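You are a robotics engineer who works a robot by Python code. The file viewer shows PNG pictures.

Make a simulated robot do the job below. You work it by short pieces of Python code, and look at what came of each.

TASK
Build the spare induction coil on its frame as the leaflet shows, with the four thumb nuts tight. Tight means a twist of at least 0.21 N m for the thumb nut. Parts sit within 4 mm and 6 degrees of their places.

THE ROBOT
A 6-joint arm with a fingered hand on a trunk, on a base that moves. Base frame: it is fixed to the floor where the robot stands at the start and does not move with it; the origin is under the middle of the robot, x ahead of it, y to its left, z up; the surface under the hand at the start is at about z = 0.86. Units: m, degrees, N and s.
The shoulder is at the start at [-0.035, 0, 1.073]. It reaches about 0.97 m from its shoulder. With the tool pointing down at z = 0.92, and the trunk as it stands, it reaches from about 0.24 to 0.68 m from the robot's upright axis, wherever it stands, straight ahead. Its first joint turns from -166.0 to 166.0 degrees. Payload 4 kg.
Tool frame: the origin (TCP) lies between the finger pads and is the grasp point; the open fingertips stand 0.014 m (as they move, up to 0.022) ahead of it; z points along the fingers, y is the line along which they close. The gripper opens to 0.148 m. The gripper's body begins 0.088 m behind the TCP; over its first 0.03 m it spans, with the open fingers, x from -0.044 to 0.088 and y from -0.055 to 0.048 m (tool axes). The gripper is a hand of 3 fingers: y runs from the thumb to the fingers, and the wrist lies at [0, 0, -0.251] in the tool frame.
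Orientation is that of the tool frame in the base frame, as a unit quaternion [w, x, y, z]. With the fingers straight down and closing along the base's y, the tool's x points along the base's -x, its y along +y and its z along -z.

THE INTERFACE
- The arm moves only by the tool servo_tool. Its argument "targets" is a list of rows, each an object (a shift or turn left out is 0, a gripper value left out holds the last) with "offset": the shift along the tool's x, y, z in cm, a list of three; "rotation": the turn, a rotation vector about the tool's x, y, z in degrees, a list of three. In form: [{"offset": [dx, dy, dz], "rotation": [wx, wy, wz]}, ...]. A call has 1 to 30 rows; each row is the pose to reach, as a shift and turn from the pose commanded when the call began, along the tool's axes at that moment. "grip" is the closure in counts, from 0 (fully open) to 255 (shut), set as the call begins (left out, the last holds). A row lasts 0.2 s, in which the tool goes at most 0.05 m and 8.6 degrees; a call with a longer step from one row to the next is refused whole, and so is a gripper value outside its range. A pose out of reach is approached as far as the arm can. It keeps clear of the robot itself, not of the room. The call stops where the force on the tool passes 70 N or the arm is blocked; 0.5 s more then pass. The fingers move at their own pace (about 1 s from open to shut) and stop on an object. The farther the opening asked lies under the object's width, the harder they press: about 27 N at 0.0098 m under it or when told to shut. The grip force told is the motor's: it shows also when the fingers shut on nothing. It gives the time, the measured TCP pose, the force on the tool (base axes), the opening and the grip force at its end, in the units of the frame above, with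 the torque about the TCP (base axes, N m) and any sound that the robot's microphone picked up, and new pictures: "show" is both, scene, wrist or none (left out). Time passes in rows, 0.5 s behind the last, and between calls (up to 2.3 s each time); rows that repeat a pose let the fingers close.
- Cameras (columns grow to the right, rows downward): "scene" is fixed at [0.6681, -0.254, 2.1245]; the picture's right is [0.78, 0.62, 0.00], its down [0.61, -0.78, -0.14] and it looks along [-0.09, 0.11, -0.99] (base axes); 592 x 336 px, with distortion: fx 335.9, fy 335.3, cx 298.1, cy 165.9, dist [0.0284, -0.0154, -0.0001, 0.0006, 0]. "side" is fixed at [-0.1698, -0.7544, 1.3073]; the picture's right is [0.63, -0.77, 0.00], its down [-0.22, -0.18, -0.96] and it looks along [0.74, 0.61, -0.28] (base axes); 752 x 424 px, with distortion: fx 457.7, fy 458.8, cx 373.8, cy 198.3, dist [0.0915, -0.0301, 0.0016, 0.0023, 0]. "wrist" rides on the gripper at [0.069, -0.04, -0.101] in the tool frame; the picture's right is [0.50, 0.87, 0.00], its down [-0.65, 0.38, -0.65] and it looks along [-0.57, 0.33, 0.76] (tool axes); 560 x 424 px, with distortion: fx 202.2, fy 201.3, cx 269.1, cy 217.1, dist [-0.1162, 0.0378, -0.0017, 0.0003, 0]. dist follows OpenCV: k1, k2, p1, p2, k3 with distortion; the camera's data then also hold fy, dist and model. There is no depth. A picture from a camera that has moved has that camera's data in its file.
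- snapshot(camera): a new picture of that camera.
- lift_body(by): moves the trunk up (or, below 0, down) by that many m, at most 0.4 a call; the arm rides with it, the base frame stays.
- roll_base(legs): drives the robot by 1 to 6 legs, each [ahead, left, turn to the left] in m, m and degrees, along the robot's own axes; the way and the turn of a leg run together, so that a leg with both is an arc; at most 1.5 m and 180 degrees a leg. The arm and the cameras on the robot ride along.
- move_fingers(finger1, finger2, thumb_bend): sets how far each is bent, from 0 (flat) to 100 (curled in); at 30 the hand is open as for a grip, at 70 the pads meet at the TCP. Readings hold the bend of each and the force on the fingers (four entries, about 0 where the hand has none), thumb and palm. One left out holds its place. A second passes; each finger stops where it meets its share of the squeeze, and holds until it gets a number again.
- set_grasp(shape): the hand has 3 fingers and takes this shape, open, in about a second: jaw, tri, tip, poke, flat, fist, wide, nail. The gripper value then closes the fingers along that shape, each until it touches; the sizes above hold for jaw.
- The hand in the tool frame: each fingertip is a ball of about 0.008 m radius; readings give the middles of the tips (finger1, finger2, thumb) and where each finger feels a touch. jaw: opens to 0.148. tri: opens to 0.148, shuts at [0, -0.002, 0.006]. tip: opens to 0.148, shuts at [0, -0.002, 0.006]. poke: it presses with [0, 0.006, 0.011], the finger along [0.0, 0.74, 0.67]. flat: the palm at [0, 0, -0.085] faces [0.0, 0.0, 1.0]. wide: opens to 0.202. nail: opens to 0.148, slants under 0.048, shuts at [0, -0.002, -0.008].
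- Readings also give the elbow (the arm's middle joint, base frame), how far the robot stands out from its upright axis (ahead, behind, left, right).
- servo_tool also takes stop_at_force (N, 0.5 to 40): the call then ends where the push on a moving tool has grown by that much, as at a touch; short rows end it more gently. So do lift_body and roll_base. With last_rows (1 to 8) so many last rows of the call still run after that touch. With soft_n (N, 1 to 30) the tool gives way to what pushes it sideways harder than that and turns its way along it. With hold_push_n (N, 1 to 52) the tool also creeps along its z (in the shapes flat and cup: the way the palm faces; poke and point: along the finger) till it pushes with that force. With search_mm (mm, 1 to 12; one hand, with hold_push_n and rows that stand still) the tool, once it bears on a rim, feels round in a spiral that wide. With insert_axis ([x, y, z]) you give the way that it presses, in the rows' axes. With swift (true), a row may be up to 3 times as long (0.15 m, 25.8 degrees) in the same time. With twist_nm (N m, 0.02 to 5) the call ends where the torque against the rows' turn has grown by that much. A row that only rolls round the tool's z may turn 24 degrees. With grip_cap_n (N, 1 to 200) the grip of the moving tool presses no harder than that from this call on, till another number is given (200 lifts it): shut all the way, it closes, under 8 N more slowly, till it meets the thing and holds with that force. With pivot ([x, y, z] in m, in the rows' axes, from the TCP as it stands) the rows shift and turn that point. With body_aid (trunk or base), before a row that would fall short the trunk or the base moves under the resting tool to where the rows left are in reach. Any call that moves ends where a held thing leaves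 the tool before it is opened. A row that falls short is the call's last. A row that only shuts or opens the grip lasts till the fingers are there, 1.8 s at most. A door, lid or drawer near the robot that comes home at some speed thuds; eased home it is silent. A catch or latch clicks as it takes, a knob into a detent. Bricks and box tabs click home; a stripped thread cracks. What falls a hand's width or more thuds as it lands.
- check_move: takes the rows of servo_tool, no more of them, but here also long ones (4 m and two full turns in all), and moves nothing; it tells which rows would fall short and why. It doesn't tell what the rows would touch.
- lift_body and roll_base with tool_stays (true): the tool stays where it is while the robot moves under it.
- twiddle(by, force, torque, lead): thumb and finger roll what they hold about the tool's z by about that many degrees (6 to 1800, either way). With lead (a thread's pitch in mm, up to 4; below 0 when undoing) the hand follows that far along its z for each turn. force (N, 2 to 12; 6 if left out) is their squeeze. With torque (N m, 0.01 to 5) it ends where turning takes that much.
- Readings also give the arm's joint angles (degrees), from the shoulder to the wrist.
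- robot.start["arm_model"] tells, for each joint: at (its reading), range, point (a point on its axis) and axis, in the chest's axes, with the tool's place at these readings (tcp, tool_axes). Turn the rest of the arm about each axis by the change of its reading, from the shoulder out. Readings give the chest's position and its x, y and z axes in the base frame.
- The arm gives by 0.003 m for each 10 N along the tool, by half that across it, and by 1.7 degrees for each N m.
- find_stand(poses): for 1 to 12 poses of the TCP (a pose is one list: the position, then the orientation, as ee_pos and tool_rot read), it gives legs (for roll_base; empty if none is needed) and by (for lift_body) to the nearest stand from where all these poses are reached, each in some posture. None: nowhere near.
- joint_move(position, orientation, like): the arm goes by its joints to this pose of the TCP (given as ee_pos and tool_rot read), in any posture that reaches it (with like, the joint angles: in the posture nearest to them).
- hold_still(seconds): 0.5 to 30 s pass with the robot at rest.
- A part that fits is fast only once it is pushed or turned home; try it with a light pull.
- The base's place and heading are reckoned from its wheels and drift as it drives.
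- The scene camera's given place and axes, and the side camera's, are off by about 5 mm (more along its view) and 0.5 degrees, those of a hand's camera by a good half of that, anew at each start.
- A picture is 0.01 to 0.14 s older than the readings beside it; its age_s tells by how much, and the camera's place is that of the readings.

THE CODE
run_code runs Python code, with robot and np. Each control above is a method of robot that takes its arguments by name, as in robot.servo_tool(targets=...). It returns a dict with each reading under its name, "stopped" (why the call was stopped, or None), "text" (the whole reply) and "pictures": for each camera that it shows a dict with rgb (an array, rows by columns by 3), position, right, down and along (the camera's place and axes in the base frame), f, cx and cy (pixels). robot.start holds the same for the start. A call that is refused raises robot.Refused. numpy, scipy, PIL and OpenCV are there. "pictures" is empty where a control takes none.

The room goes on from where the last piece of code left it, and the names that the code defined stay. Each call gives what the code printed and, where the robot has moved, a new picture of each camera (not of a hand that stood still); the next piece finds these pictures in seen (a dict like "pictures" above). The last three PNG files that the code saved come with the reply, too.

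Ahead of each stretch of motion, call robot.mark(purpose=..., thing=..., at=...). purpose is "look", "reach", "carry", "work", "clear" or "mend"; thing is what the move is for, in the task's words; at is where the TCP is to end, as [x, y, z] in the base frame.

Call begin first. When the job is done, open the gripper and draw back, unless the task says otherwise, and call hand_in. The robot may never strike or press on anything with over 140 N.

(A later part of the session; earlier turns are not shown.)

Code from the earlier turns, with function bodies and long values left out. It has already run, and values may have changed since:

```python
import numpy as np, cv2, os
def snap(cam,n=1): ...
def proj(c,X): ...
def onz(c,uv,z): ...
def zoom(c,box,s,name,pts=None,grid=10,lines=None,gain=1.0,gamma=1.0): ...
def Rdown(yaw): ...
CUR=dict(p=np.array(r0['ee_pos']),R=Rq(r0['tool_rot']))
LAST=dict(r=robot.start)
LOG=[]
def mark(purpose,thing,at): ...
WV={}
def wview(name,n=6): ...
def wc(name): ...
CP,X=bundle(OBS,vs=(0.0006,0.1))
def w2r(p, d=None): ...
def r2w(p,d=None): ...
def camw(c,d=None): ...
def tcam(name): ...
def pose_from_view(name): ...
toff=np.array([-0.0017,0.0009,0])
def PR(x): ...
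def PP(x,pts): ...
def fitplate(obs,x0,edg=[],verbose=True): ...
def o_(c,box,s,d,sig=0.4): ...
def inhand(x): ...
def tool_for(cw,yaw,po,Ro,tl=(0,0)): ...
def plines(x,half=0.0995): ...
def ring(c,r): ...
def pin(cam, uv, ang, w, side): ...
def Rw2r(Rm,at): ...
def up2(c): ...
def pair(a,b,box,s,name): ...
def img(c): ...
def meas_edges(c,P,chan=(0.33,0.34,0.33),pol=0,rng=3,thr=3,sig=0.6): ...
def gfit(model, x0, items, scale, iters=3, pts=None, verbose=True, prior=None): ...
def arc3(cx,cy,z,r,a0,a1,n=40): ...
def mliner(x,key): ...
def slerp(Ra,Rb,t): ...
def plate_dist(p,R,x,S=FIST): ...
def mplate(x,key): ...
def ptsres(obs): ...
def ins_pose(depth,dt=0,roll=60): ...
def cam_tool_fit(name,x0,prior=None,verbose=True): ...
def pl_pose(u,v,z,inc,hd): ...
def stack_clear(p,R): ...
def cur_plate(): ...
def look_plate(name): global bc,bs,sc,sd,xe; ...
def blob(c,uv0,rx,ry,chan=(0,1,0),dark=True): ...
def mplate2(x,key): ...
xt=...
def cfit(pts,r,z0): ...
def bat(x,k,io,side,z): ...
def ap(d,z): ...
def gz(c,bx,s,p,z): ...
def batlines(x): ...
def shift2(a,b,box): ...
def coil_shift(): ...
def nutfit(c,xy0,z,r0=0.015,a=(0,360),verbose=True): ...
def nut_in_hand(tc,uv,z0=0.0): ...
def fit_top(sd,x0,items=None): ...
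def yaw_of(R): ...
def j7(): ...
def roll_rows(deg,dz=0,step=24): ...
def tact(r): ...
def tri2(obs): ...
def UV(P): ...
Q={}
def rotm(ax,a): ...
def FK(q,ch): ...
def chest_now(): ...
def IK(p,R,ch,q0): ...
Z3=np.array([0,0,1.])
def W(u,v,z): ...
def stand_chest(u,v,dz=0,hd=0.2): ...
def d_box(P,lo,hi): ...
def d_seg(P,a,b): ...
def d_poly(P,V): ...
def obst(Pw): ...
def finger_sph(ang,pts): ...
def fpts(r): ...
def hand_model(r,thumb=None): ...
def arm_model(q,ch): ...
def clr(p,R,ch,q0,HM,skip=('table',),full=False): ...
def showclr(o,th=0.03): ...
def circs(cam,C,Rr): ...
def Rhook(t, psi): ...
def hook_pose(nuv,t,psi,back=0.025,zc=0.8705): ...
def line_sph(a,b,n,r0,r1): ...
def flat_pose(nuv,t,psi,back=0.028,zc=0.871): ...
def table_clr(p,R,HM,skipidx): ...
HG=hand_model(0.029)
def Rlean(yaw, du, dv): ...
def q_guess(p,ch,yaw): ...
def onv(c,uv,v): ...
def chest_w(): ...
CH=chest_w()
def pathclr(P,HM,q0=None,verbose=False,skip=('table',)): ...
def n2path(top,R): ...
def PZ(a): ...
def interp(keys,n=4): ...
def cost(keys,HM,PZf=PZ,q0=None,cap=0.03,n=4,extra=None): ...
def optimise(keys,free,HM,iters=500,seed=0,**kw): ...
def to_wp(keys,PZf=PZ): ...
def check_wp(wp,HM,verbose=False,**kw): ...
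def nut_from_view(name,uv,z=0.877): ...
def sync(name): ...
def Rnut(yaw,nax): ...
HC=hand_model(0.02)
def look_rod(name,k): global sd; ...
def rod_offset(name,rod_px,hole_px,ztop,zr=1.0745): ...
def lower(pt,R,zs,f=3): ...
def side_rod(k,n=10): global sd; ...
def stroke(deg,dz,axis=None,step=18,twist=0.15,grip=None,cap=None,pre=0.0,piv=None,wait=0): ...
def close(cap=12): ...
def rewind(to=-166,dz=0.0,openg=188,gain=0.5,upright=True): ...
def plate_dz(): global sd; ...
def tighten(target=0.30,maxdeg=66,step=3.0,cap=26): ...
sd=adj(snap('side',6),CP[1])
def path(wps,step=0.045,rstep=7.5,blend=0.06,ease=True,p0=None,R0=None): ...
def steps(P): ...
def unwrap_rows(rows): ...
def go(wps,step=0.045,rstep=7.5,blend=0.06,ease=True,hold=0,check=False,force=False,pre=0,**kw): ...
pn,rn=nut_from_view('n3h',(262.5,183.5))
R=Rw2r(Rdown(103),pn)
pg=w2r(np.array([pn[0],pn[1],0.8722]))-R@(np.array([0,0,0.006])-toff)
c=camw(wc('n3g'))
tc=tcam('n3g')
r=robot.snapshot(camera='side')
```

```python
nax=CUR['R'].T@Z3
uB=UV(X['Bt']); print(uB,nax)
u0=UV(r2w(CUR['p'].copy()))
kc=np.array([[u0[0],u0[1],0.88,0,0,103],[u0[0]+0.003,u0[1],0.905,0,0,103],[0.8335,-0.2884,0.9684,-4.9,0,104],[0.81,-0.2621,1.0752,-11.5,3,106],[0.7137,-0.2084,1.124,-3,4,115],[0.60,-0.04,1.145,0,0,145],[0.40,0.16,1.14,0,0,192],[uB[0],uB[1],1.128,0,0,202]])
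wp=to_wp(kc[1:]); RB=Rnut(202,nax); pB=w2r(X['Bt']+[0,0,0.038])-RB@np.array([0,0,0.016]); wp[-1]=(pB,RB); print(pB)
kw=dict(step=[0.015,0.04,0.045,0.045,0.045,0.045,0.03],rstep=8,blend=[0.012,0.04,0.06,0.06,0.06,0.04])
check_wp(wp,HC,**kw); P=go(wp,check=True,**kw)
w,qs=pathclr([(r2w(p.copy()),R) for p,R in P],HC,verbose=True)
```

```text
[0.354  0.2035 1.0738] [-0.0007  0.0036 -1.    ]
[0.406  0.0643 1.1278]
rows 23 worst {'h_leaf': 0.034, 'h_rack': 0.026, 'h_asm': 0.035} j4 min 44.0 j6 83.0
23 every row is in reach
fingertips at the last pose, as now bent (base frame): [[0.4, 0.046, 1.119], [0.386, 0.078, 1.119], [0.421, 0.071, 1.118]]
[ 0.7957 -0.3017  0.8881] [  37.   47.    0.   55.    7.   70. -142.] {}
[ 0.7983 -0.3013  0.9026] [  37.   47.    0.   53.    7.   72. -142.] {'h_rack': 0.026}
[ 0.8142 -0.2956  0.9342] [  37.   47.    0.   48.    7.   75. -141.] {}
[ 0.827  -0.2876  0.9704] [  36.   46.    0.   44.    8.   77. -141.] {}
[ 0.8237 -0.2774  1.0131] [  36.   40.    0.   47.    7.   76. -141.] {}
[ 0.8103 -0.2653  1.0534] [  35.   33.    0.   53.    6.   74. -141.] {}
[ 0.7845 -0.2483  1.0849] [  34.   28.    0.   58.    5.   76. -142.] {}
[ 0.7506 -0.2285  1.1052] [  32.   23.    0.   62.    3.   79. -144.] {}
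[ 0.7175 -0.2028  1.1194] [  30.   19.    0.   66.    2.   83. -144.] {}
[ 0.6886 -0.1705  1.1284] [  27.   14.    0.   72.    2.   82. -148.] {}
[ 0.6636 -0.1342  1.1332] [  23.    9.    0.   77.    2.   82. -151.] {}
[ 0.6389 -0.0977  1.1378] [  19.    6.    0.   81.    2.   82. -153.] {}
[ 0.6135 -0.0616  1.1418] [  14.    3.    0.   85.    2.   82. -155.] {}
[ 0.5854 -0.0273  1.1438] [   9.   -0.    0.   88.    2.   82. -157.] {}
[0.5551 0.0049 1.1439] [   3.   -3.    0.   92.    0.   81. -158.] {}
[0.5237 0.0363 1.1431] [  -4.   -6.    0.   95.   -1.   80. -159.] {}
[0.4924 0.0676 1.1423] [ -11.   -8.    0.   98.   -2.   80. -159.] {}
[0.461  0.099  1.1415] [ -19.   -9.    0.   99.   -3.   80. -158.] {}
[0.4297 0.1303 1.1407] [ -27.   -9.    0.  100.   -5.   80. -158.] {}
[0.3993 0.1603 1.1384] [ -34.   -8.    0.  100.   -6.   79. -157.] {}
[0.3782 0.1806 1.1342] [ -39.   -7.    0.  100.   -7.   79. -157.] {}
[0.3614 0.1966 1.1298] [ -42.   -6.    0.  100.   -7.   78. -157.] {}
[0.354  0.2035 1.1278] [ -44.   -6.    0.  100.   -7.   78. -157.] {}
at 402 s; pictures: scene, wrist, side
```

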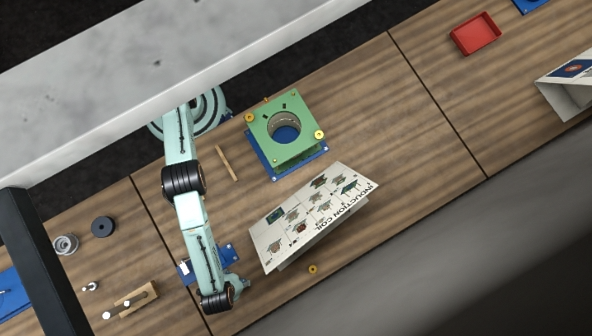

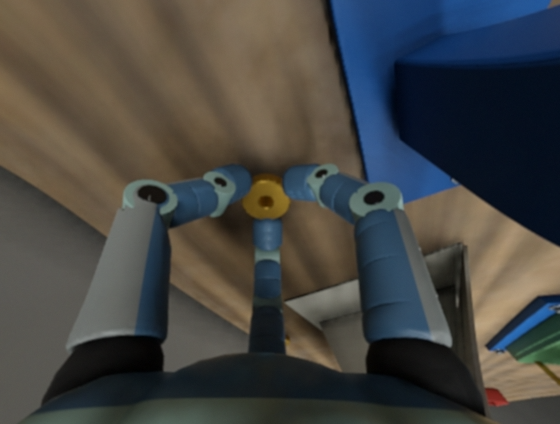

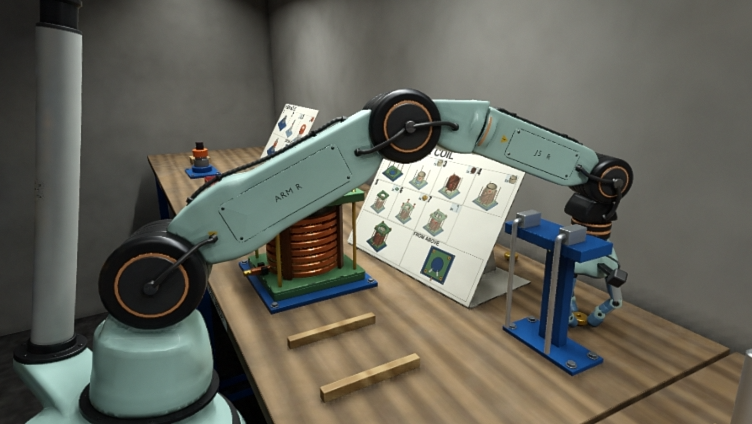

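```python
kc[-3,5]=147; kc[-2,5]=197; kc[-1,5]=208
wp=to_wp(kc[1:]); RB=Rnut(208,nax); pB=w2r(X['Bt']+[0,0,0.038])-RB@np.array([0,0,0.016]); wp[-1]=(pB,RB)
mark('carry','third thumb nut',pB-[0,0,0.044])
r=go(wp,grip=255,grip_cap_n=16,**kw)
look_rod('n3c','B')
```

```text
t 407.5 p [0.4044, 0.0637, 1.1238] yaw -151.59 z-axis [-0.0051 -0.0086 -1.    ] F [-0.1, -0.1, 0.7] T [-0.03, 0.01, -0.01] w 0.0249 gf 16.1 stop None
   q [-44.2, -5.8, 0.0, 101.2, -7.5, 77.8, -162.9] bend [65.0, 63.0, 63.0] ff [12.6, 13.2, 0.0, 0.0, 16.9, 0.0]
   >> touch: [[0.011, 0.0048, 0.0044], [-0.0137, 0.0072, 0.0045], [0.0004, -0.0141, 0.0049]]
   >> joints allow a turn about the tool's z of: [330.0, -10.0]
rod px [263.4695 162.649 ]
(220, 132, 280, 192)
at 407 s; pictures: scene, wrist, side, c.png, b.png
```

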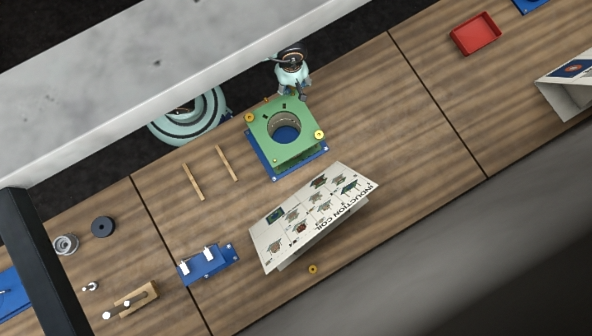

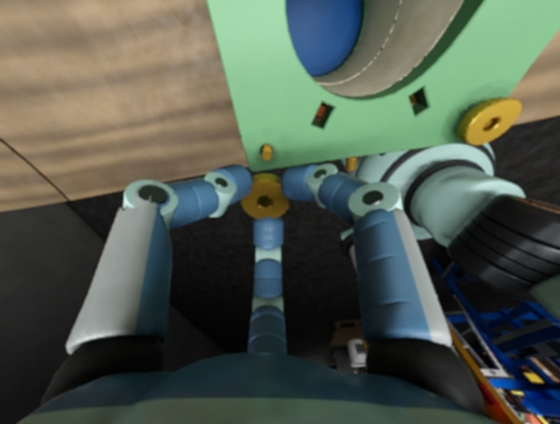

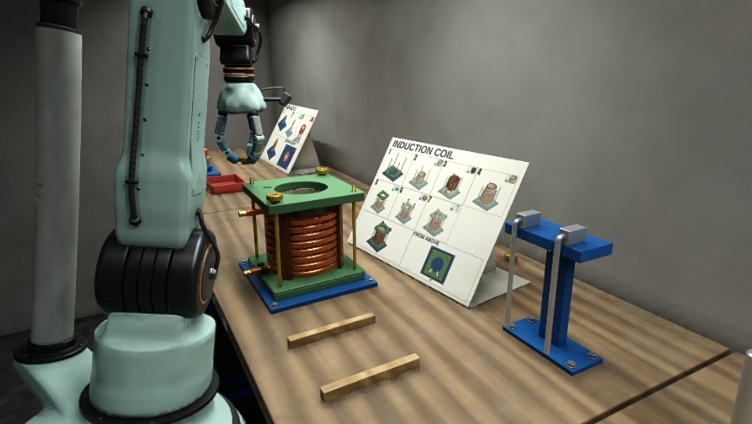

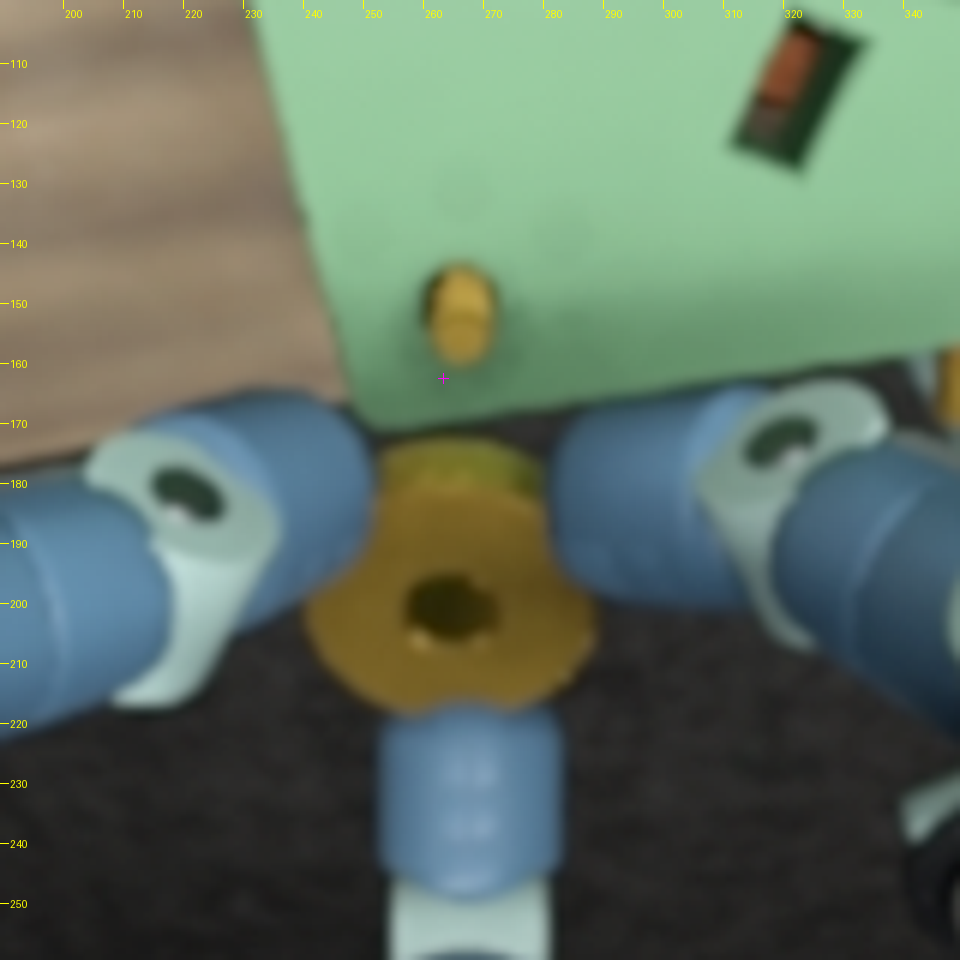

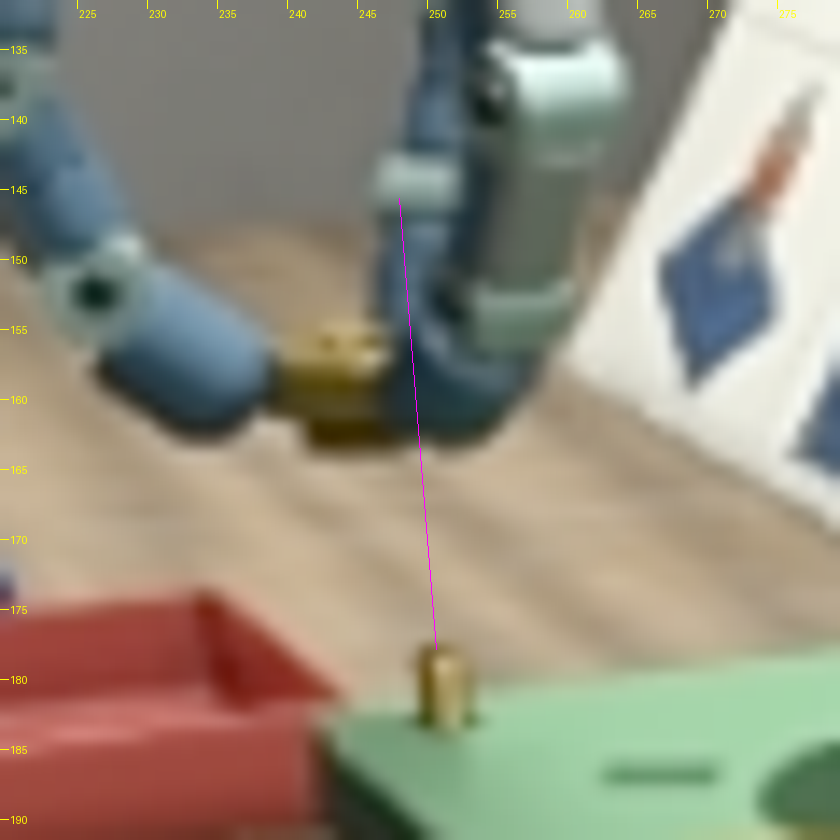

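```python
nh,Pn,Pr=rod_offset('n3c',(266.5,156.0),(264.6,201.0),0.0025); print(nh,Pn,Pr,Pr-Pn)
print('side px of wrist-derived nut',proj(sd,np.array([Pn,Pn+[0,0,-0.015]])),'rod',proj(sd,np.array([Pr,X['Bt']])))
print(CUR['p'],LAST['r']['ee_pos'],LAST['r']['chest position'],CH[0])
for dz in (-0.003,0,0.003): print(dz,rod_offset('n3c',(266.5,156.0),(264.6,201.0),0.0025,zr=1.0745+dz)[2])
# use plate features in the same picture to get the plate's height seen from the hand
c=camw(wc('n3c')); zoom(c,(190,0,560,200),3,'c.png',grid=20,gamma=0.9,lines=[proj(c,l) for l in plines(xt)])
```

```text
[-0.0004 -0.0011  0.0025] [0.4007 0.0601 1.1214] [0.4077 0.0544 1.0745] [ 0.007  -0.0057 -0.0469]
side px of wrist-derived nut [[247.4701 156.3503]
 [248.042  163.2856]] rod [[253.5587 177.6232]
 [250.6446 177.8986]]
[0.402  0.064  1.1239] [0.4044, 0.0637, 1.1238] [0.062, -0.1776, 1.0493] [ 0.0588 -0.1833  1.0487]
-0.003 [0.4066 0.0551 1.0715]
0 [0.4077 0.0544 1.0745]
0.003 [0.4088 0.0537 1.0775]
at 407 s; pictures: c.png
```

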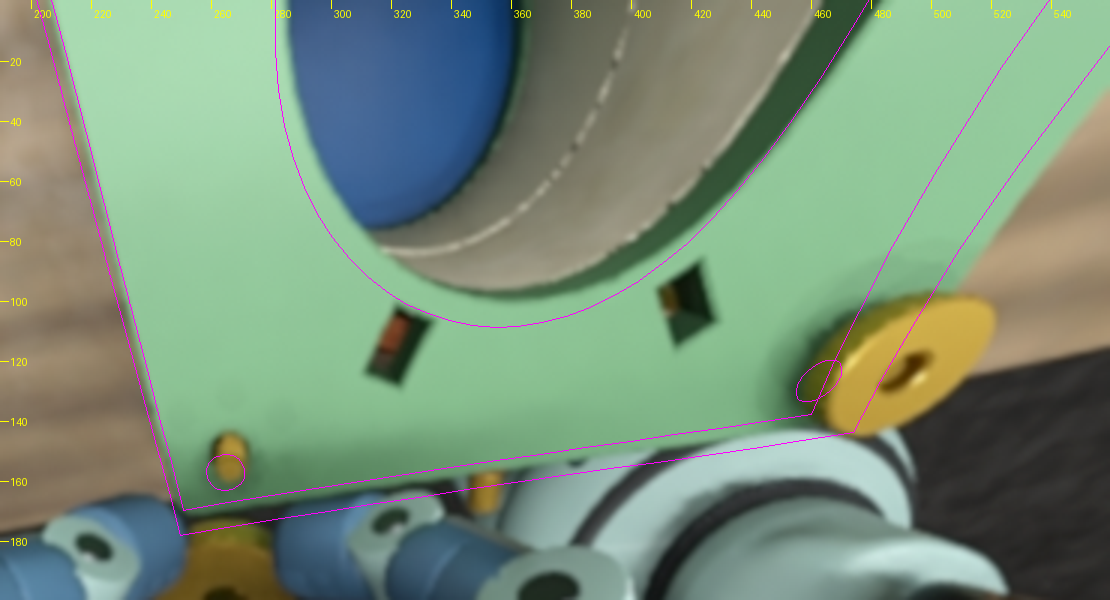

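```python
RB=Rnut(yaw_of(CUR['R']),nax)
pt=CUR['p']+(Pr-Pn)*[1,1,0]+((CUR['R']-RB)@nh)*[1,1,0]; print(pt)
mark('carry','third thumb nut',[pt[0],pt[1],1.084])
r=lower(pt,RB,(1.108,1.094,1.081))
wview('n3d',8); sync('n3d'); print(CUR['p'])
c=camw(wc('n3d')); zoom(c,(190,120,350,280),6,'c.png',grid=10,gamma=0.8)
side_rod('B')
```

```text
[0.4089 0.0583 1.1239]
t 410.1 p [0.4097, 0.0578, 1.0846] yaw -151.69 z-axis [ 0. -0. -1.] F [-0.5, 0.2, 0.6] T [0.02, -0.02, 0.0] w 0.0253 gf 16.3 stop stopped in row 7: the force on the tool changed by as much as was asked; the commanded pose now lies on the row's line, as far along as the tool got
   q [-41.9, -4.9, 0.0, 106.4, -7.3, 71.0, -164.3] bend [65.0, 63.0, 63.0] ff [13.1, 14.7, 0.0, 0.0, 18.4, 0.0]
   >> touch: [[0.0108, 0.006, 0.0045], [-0.0152, 0.0073, 0.0045], [0.0007, -0.0141, 0.0051]]
   >> joints allow a turn about the tool's z of: [330.0, 0.0]
   >> stopped in row 7: the force on the tool changed by as much as was asked; the commanded pose now lies on the row's line, as far along as the tool got
[0.4086 0.0587 1.0856]
at 410 s; pictures: scene, wrist, side, c.png, b.png
```

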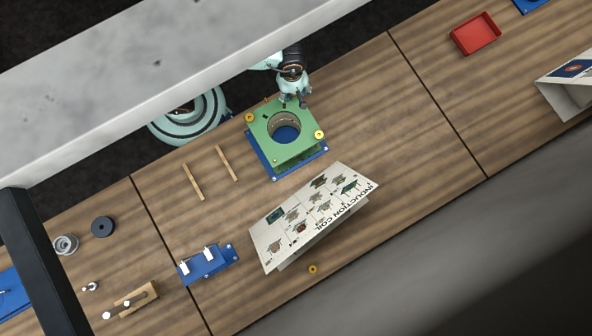

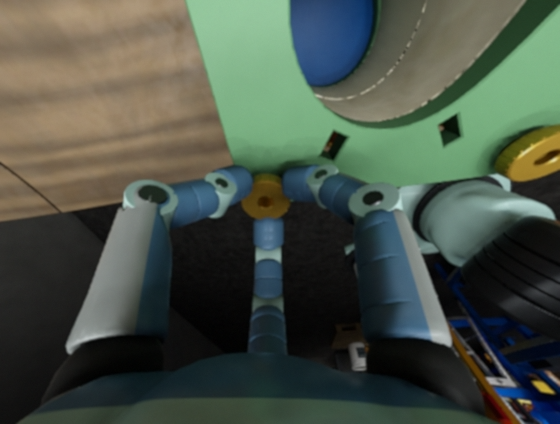

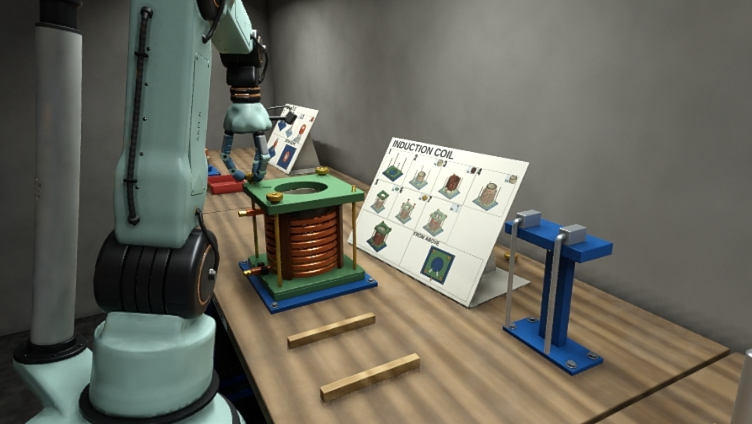

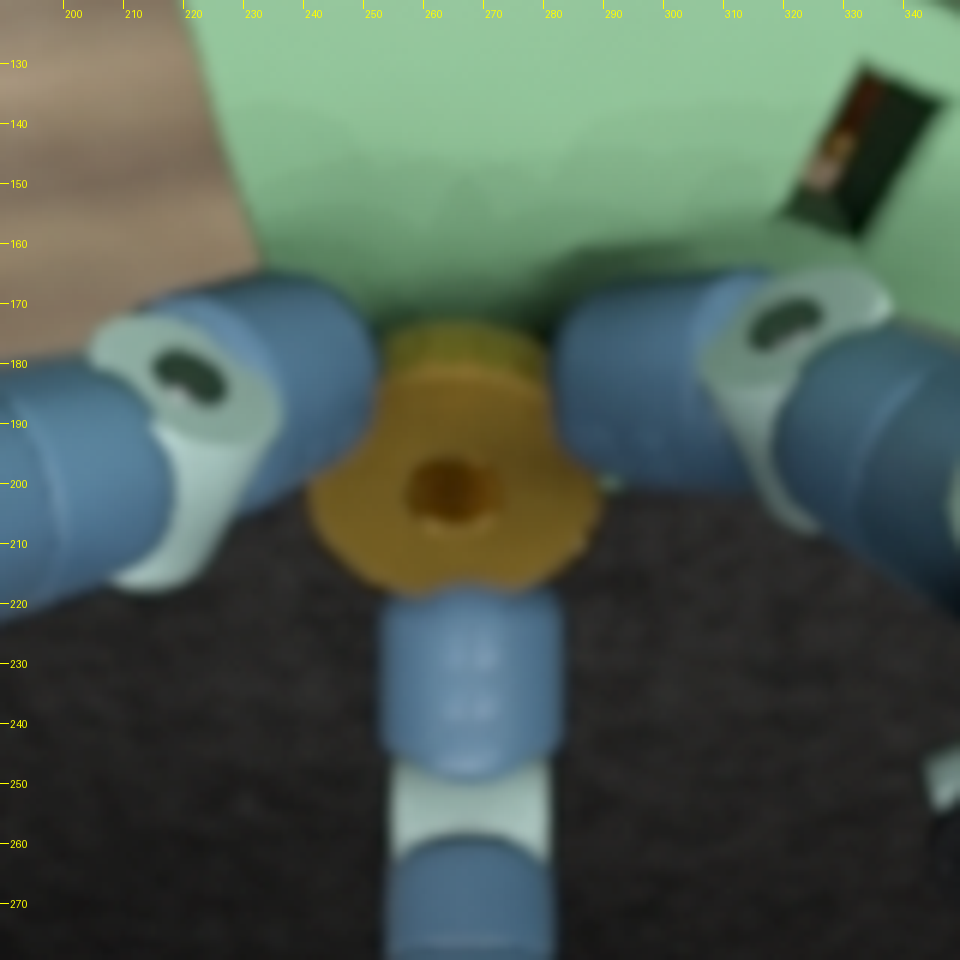

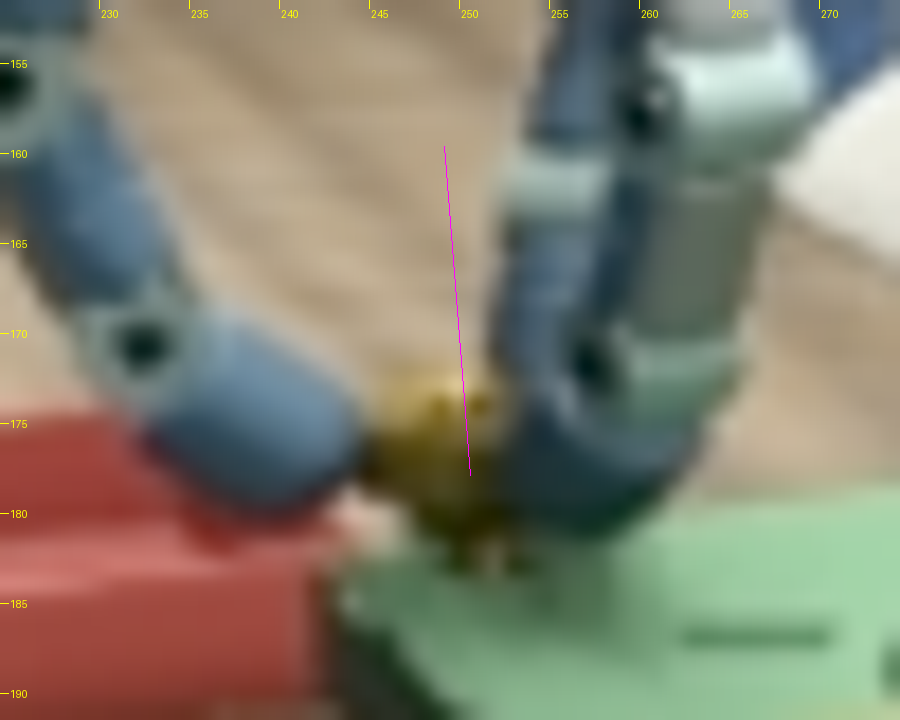

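```python
mark('work','third thumb nut',[CUR['p'][0],CUR['p'][1],1.079])
tot=0
r,d=stroke(328,0.0012,None,pre=0.0007,step=16,twist=0.12); tot+=d; print('turned',d,tot,tact(r))
side_rod('B')
```

```text
t 414.8 p [0.4117, 0.0587, 1.0832] yaw -119.91 z-axis [-0.0048  0.0054 -1.    ] F [1.6, -1.5, 2.9] T [0.02, 0.02, 0.04] w 0.0255 gf 15.6 stop None
   q [-41.8, -4.8, 0.0, 106.4, -7.0, 70.8, 163.7] bend [65.0, 63.0, 63.0] ff [12.7, 14.1, 0.0, 0.1, 18.3, 0.0]
   >> touch: [[0.0125, 0.0061, 0.005], [-0.0147, 0.0063, 0.0051], [0.0003, -0.0141, 0.0053]]
   >> joints allow a turn about the tool's z of: [0.0, -330.0]
turned 328.0 328.0 (array([-0.0015, -0.0004]), np.float64(0.01940324329672512))
at 415 s; pictures: scene, wrist, side, b.png
```

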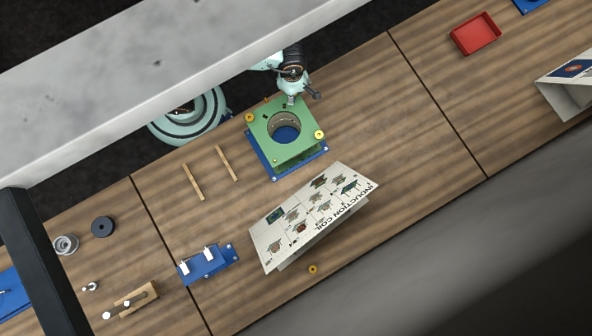

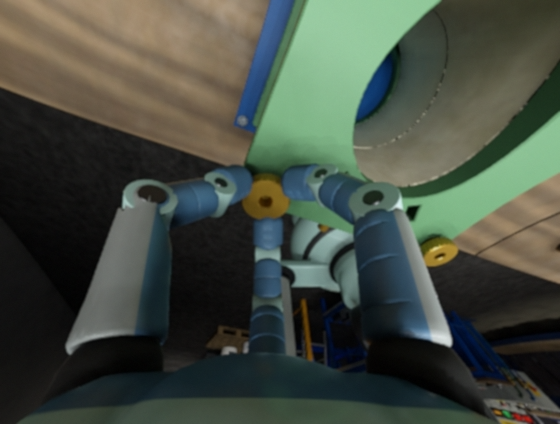

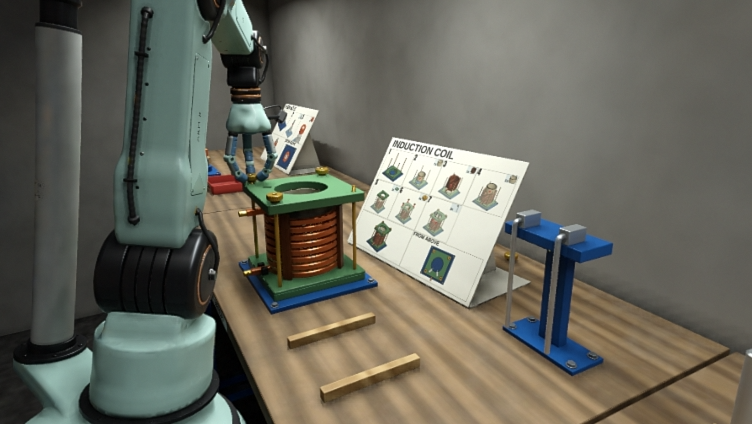

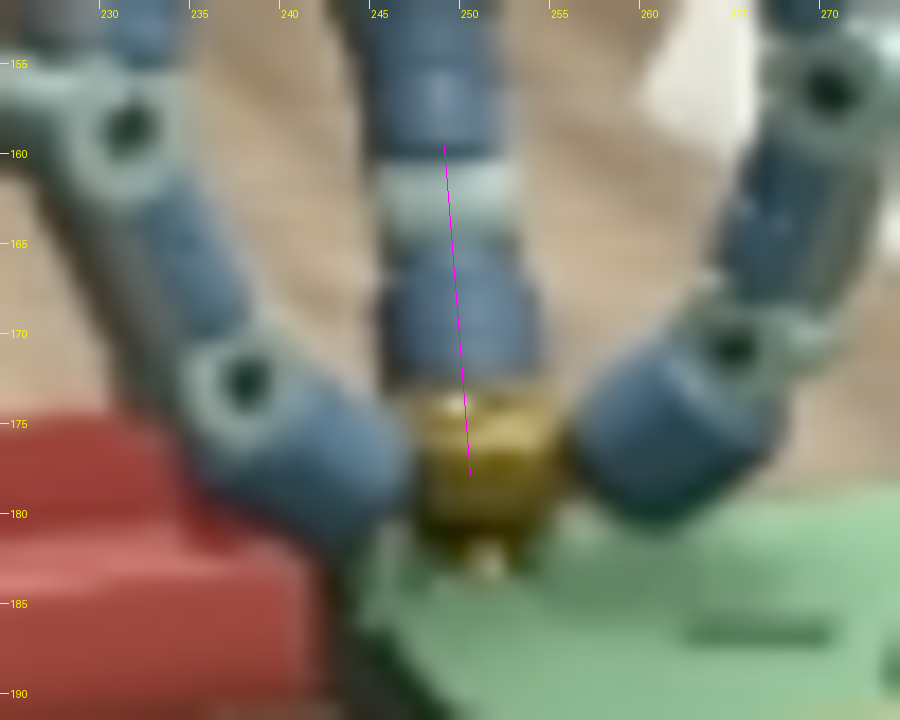

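```python
def rundown(tot,nmax=4,zmin=1.0783):
    for i in range(nmax):
        rewind(dz=0.0); r=close(11)
        z=r['ee_pos'][2]; dz=float(np.clip(z-zmin,0.0004,0.00115))
        r,d=stroke(329,dz,None,step=(20 if tot<1200 else 14),twist=0.12); tot+=d; print('turned',round(d),round(tot),tact(r))
        if r['stopped']: break
    return tot
tot=rundown(tot,3)
side_rod('B')
```

```text
t 419.1 p [0.4116, 0.0595, 1.0839] yaw -149.84 z-axis [-0.0045  0.0003 -1.    ] F [-0.5, -0.7, 0.3] T [-0.01, 0.02, 0.02] w 0.0404 gf 0.1 stop None
   q [-42.0, -4.6, 0.0, 106.4, -7.2, 70.8, -166.1] bend [59.0, 59.0, 59.0] ff [0.1, 0.0, 0.1, 0.1, 0.0, 0.1]
   >> joints allow a turn about the tool's z of: [330.0, 0.0]
t 420.4 p [0.4119, 0.0594, 1.0835] yaw -150.26 z-axis [-0.0045  0.0003 -1.    ] F [1.5, 0.1, 0.2] T [0.04, -0.04, -0.01] w 0.0257 gf 7.6 stop None
   q [-42.0, -4.6, 0.0, 106.4, -7.2, 70.7, -165.8] bend [64.0, 63.0, 63.0] ff [6.1, 5.6, 0.0, 0.0, 6.2, 0.1]
   >> mean force: [0.46, -0.07, 0.01]
   >> touch: [[0.0108, 0.0076, 0.0049], [-0.0132, 0.0074, 0.0054], [-0.0009, -0.0129, 0.0048]]
   >> joints allow a turn about the tool's z of: [330.0, 0.0]
   tact (array([-0.0009,  0.0006]), np.float64(0.01969268043010668))
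t 424.3 p [0.4119, 0.0606, 1.082] yaw -119.32 z-axis [-0.0039  0.001  -1.    ] F [1.4, 1.0, 0.1] T [0.0, -0.02, 0.06] w 0.0255 gf 8.1 stop None
   q [-41.9, -4.5, 0.0, 106.4, -7.1, 70.6, 163.3] bend [64.0, 63.0, 64.0] ff [9.2, 9.3, 0.0, 0.0, 8.4, 0.1]
   >> touch: [[0.0111, 0.008, 0.0062], [-0.0141, 0.0072, 0.0055], [-0.0013, -0.0128, 0.0048]]
   >> joints allow a turn about the tool's z of: [10.0, -330.0]
turned 329 657 (array([-0.0016,  0.0001]), np.float64(0.01932635262185917))
t 428.5 p [0.4097, 0.0608, 1.082] yaw -149.59 z-axis [-0.0089  0.0005 -1.    ] F [0.4, 0.4, -0.2] T [0.01, -0.02, 0.0] w 0.0401 gf 0.0 stop None
   q [-42.0, -4.4, 0.0, 106.2, -7.0, 71.0, -166.4] bend [59.0, 59.0, 59.0] ff [0.0, 0.0, 0.1, 0.0, 0.1, 0.1]
   >> joints allow a turn about the tool's z of: [330.0, 0.0]
t 430.0 p [0.4104, 0.061, 1.0826] yaw -150.00 z-axis [-0.0079  0.0023 -1.    ] F [0.0, 0.2, 0.5] T [0.03, -0.01, 0.02] w 0.0262 gf 7.8 stop None
   q [-42.0, -4.4, 0.0, 106.3, -7.0, 70.8, -166.1] bend [64.0, 64.0, 63.0] ff [6.8, 5.9, 0.1, 0.1, 6.5, 0.0]
   >> mean force: [-0.2, 0.04, 0.12]
   >> touch: [[0.0119, 0.007, 0.0063], [-0.0121, 0.0075, 0.0052], [0.0011, -0.0141, 0.0042]]
   >> joints allow a turn about the tool's z of: [330.0, 0.0]
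   tact (array([-0.0004,  0.0009]), np.float64(0.01960000398596898))
t 433.8 p [0.4099, 0.0608, 1.0802] yaw -118.71 z-axis [-0.0029  0.0049 -1.    ] F [-0.7, -2.5, 0.2] T [0.0, -0.01, 0.02] w 0.0256 gf 11.2 stop None
   q [-42.1, -4.6, 0.0, 106.8, -7.1, 70.2, 163.0] bend [64.0, 64.0, 63.0] ff [11.3, 8.5, 0.0, 0.1, 8.9, 0.0]
   >> touch: [[0.0137, 0.0073, 0.0064], [-0.0122, 0.0082, 0.0056], [0.001, -0.0137, 0.005]]
   >> joints allow a turn about the tool's z of: [10.0, -330.0]
turned 329 986 (array([-0.0004,  0.0009]), np.float64(0.01960000398596898))
t 438.1 p [0.4094, 0.0603, 1.0802] yaw -149.49 z-axis [-0.0062  0.0012 -1.    ] F [0.5, -0.5, 0.2] T [0.02, 0.01, 0.01] w 0.0398 gf 0.1 stop None
   q [-42.1, -4.6, 0.0, 106.7, -7.2, 70.4, -166.3] bend [59.0, 60.0, 59.0] ff [0.0, 0.0, 0.1, 0.1, 0.0, 0.1]
   >> joints allow a turn about the tool's z of: [330.0, 0.0]
t 439.3 p [0.4088, 0.0607, 1.0808] yaw -149.84 z-axis [-0.0062  0.0013 -1.    ] F [-0.2, -0.7, 0.6] T [-0.01, -0.06, 0.03] w 0.0267 gf 7.6 stop None
   q [-42.2, -4.7, 0.0, 106.8, -7.2, 70.4, -166.0] bend [64.0, 64.0, 63.0] ff [6.8, 5.2, 0.0, 0.0, 5.4, 0.0]
   >> mean force: [-0.24, -0.17, 0.15]
   >> touch: [[0.0135, 0.0066, 0.005], [-0.0129, 0.0055, 0.0051], [-0.0001, -0.0138, 0.0047]]
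   >> joints allow a turn about the tool's z of: [330.0, 0.0]
   tact (array([-0.0003,  0.0001]), np.float64(0.01962318323641954))
t 443.2 p [0.4098, 0.0601, 1.0804] yaw -118.96 z-axis [-0.0034 -0.0053 -1.    ] F [-1.1, -4.3, 1.0] T [-0.02, 0.0, 0.0] w 0.0262 gf 10.8 stop None
   q [-42.3, -4.5, 0.0, 106.9, -7.5, 70.4, 163.5] bend [64.0, 64.0, 63.0] ff [11.5, 8.8, 0.0, 0.1, 9.3, 0.1]
   >> touch: [[0.0131, 0.0069, 0.0066], [-0.0128, 0.007, 0.0052], [0.0008, -0.0142, 0.005]]
   >> joints allow a turn about the tool's z of: [10.0, -330.0]
turned 330 1316 (array([-0.0001,  0.0006]), np.float64(0.019516395236974054))
at 443 s; pictures: scene, wrist, side, b.png
```

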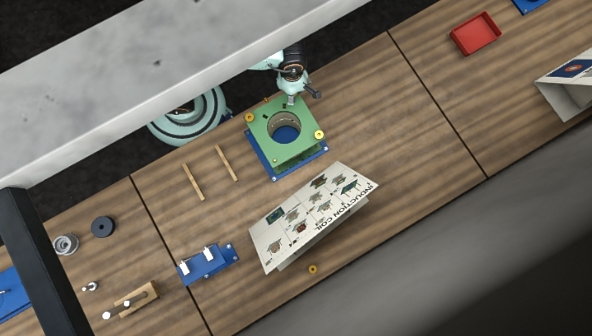

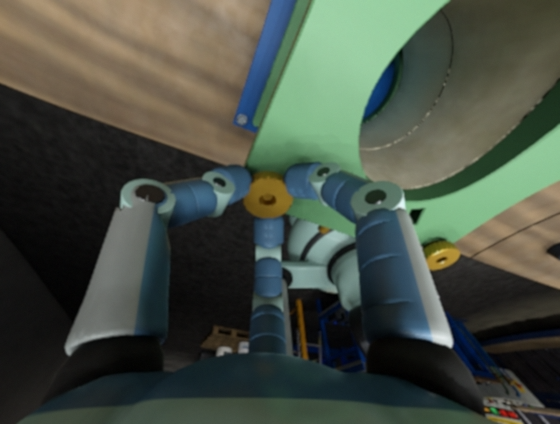

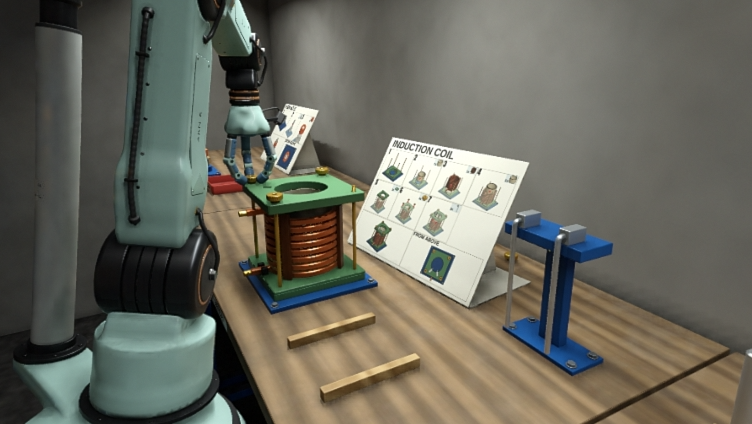

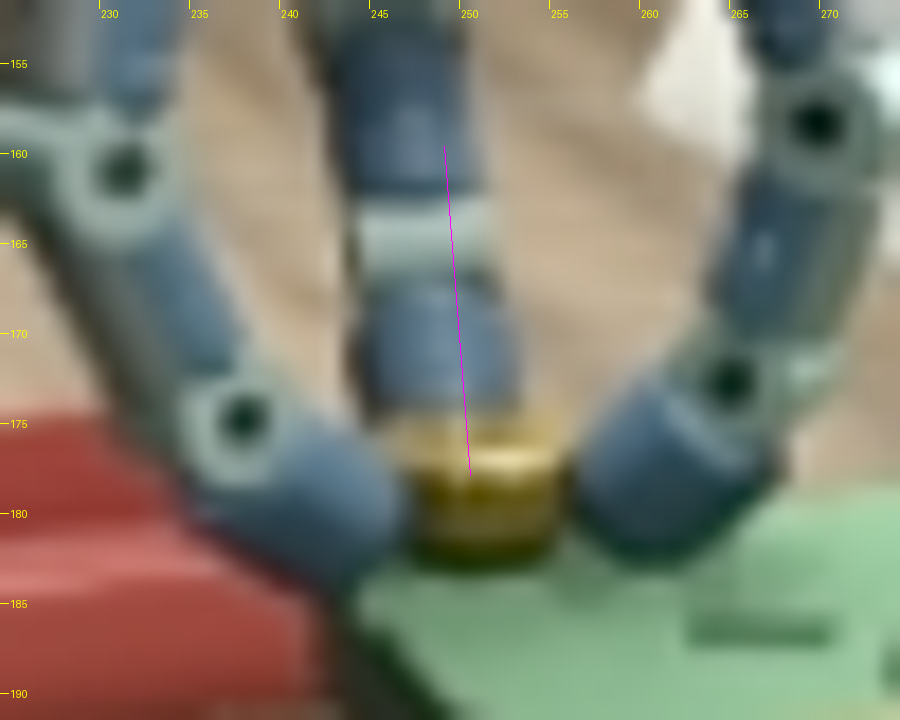

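```python
rewind(dz=0.0007); r=close(12)
r,d=stroke(329,0.0010,None,step=12,twist=0.12); tot+=d; print('turned',round(d),round(tot),tact(r))
side_rod('B'); plate_dz()
```

```text
t 447.5 p [0.4111, 0.0617, 1.0779] yaw -148.82 z-axis [ 0. -0. -1.] F [0.3, -0.7, 0.5] T [-0.05, -0.02, 0.01] w 0.0375 gf 0.0 stop None
   q [-42.2, -4.4, 0.0, 106.8, -7.3, 70.2, -166.8] bend [60.0, 60.0, 60.0] ff [0.1, 0.0, 0.0, 0.0, 0.0, 0.0]
   >> joints allow a turn about the tool's z of: [330.0, 0.0]
t 448.5 p [0.4113, 0.0613, 1.0774] yaw -149.23 z-axis [-0.0027 -0.0008 -1.    ] F [0.9, -0.2, -0.1] T [-0.02, -0.01, -0.01] w 0.0231 gf 7.8 stop None
   q [-42.1, -4.5, 0.0, 106.9, -7.3, 70.1, -166.5] bend [63.0, 64.0, 64.0] ff [7.7, 7.3, 0.0, 0.1, 7.1, 0.1]
   >> mean force: [0.22, -0.22, 0.37]
   >> touch: [[0.0133, 0.0094, 0.0058], [-0.0137, 0.0067, 0.0067], [-0.0011, -0.0133, 0.0062]]
   >> joints allow a turn about the tool's z of: [330.0, 0.0]
   tact (array([0.0008, 0.0009]), np.float64(0.01988749165516656))
t 453.5 p [0.4091, 0.0601, 1.0779] yaw -37.54 z-axis [-0.0009  0.0063 -1.    ] F [0.3, 1.9, 0.3] T [-0.01, 0.0, 0.11] w 0.0213 gf 12.1 stop stopped in row 22: the torque grew by the amount asked; the commanded pose is now the measured one
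   q [-42.0, -4.8, 0.0, 107.4, -7.0, 69.6, 81.7] bend [64.0, 65.0, 65.0] ff [10.7, 11.9, 0.0, 0.1, 10.3, 0.1]
   >> touch: [[0.0128, 0.0081, 0.0058], [-0.013, 0.0068, 0.0051], [-0.0003, -0.0126, 0.0051]]
   >> joints allow a turn about the tool's z of: [90.0, -250.0]
   >> stopped in row 22: the torque grew by the amount asked; the commanded pose is now the measured one
turned 248 1564 (array([0.0005, 0.0013]), np.float64(0.018164081325832665))
plate dz at A,B,C,D mm [0.31 0.03 0.07 0.35]
at 454 s; pictures: scene, wrist, side, b.png
```

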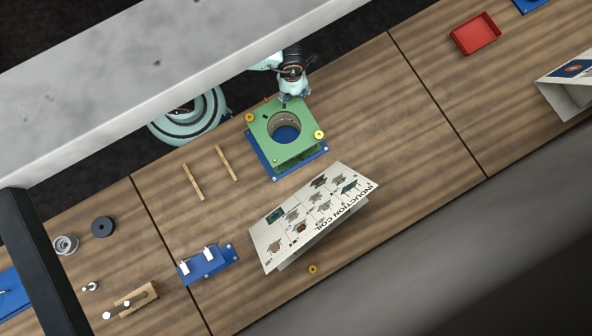

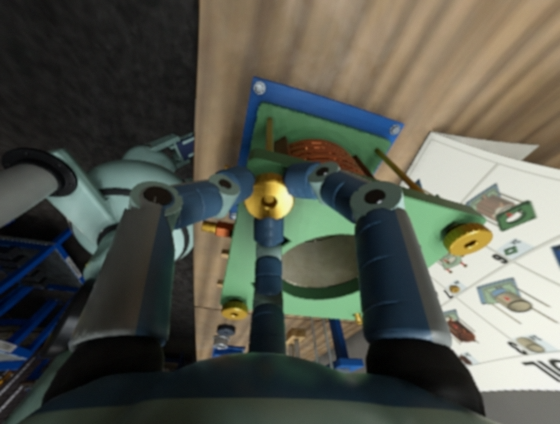

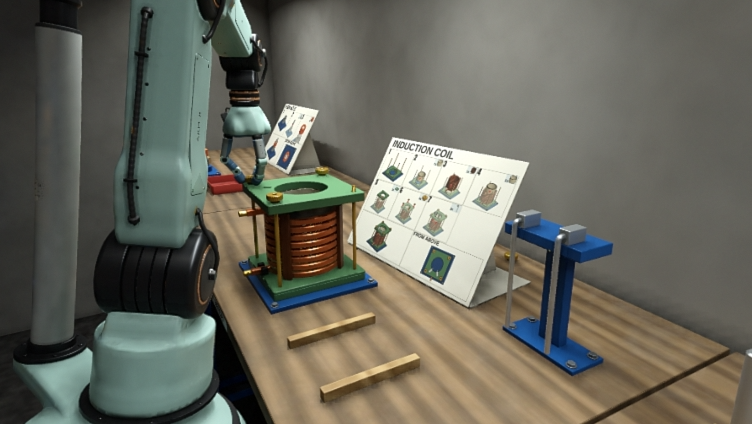

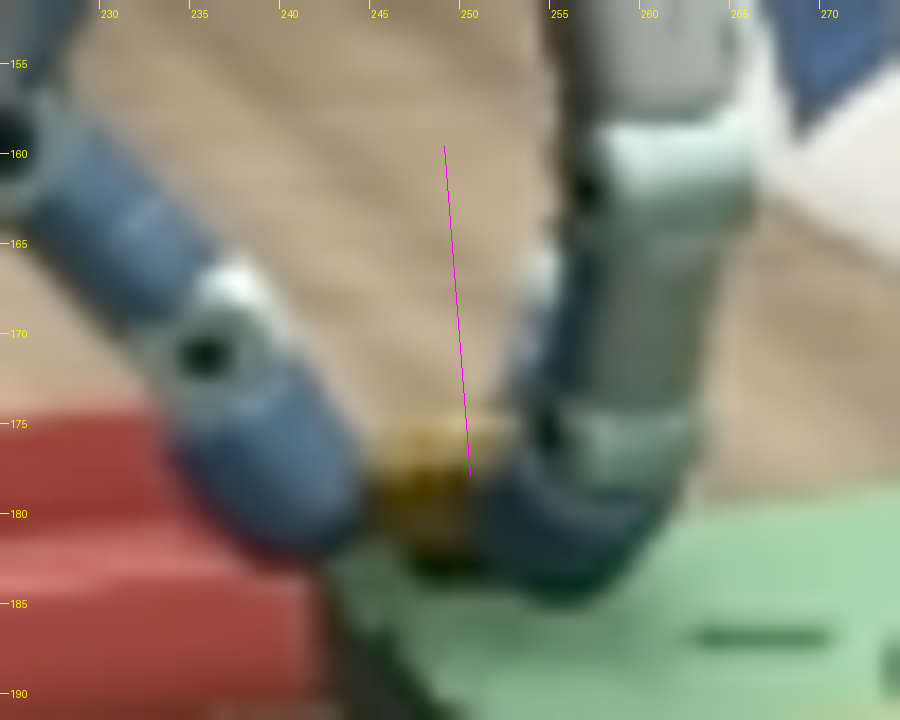

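```python
r,d=tighten(0.31)
print(r['fingertips'])
side_rod('B'); plate_dz()
c=snap('wrist',6); zoom(c,(190,120,350,280),6,'c.png',grid=10,gamma=0.8)
```

```text
t 460.3 p [0.4083, 0.0598, 1.0776] yaw -97.91 z-axis [-0.0012  0.0121 -0.9999] F [-1.2, -1.3, -0.3] T [0.04, -0.07, 0.35] w 0.0221 gf 26.1 stop stopped in row 22: the torque grew by the amount asked; the commanded pose is now the measured one
   q [-41.8, -5.0, 0.0, 107.8, -6.8, 69.3, 141.6] bend [65.0, 66.0, 64.0] ff [20.7, 21.9, 0.0, 0.0, 30.1, 0.0]
   >> touch: [[0.0133, 0.0054, 0.0051], [-0.0123, 0.006, 0.0048], [0.0007, -0.0156, 0.0055]]
   >> joints allow a turn about the tool's z of: [30.0, -310.0]
   >> stopped in row 22: the torque grew by the amount asked; the commanded pose is now the measured one
   turned 59.9 torque [0.04, -0.07, 0.35] {}
[[0.0163, 0.0088, 0.0048], [-0.0142, 0.0081, 0.0039], [0.0003, -0.0179, 0.0046]]
plate dz at A,B,C,D mm [ 0.32 -0.    0.16  0.48]
at 460 s; pictures: scene, wrist, side, b.png, c.png
```

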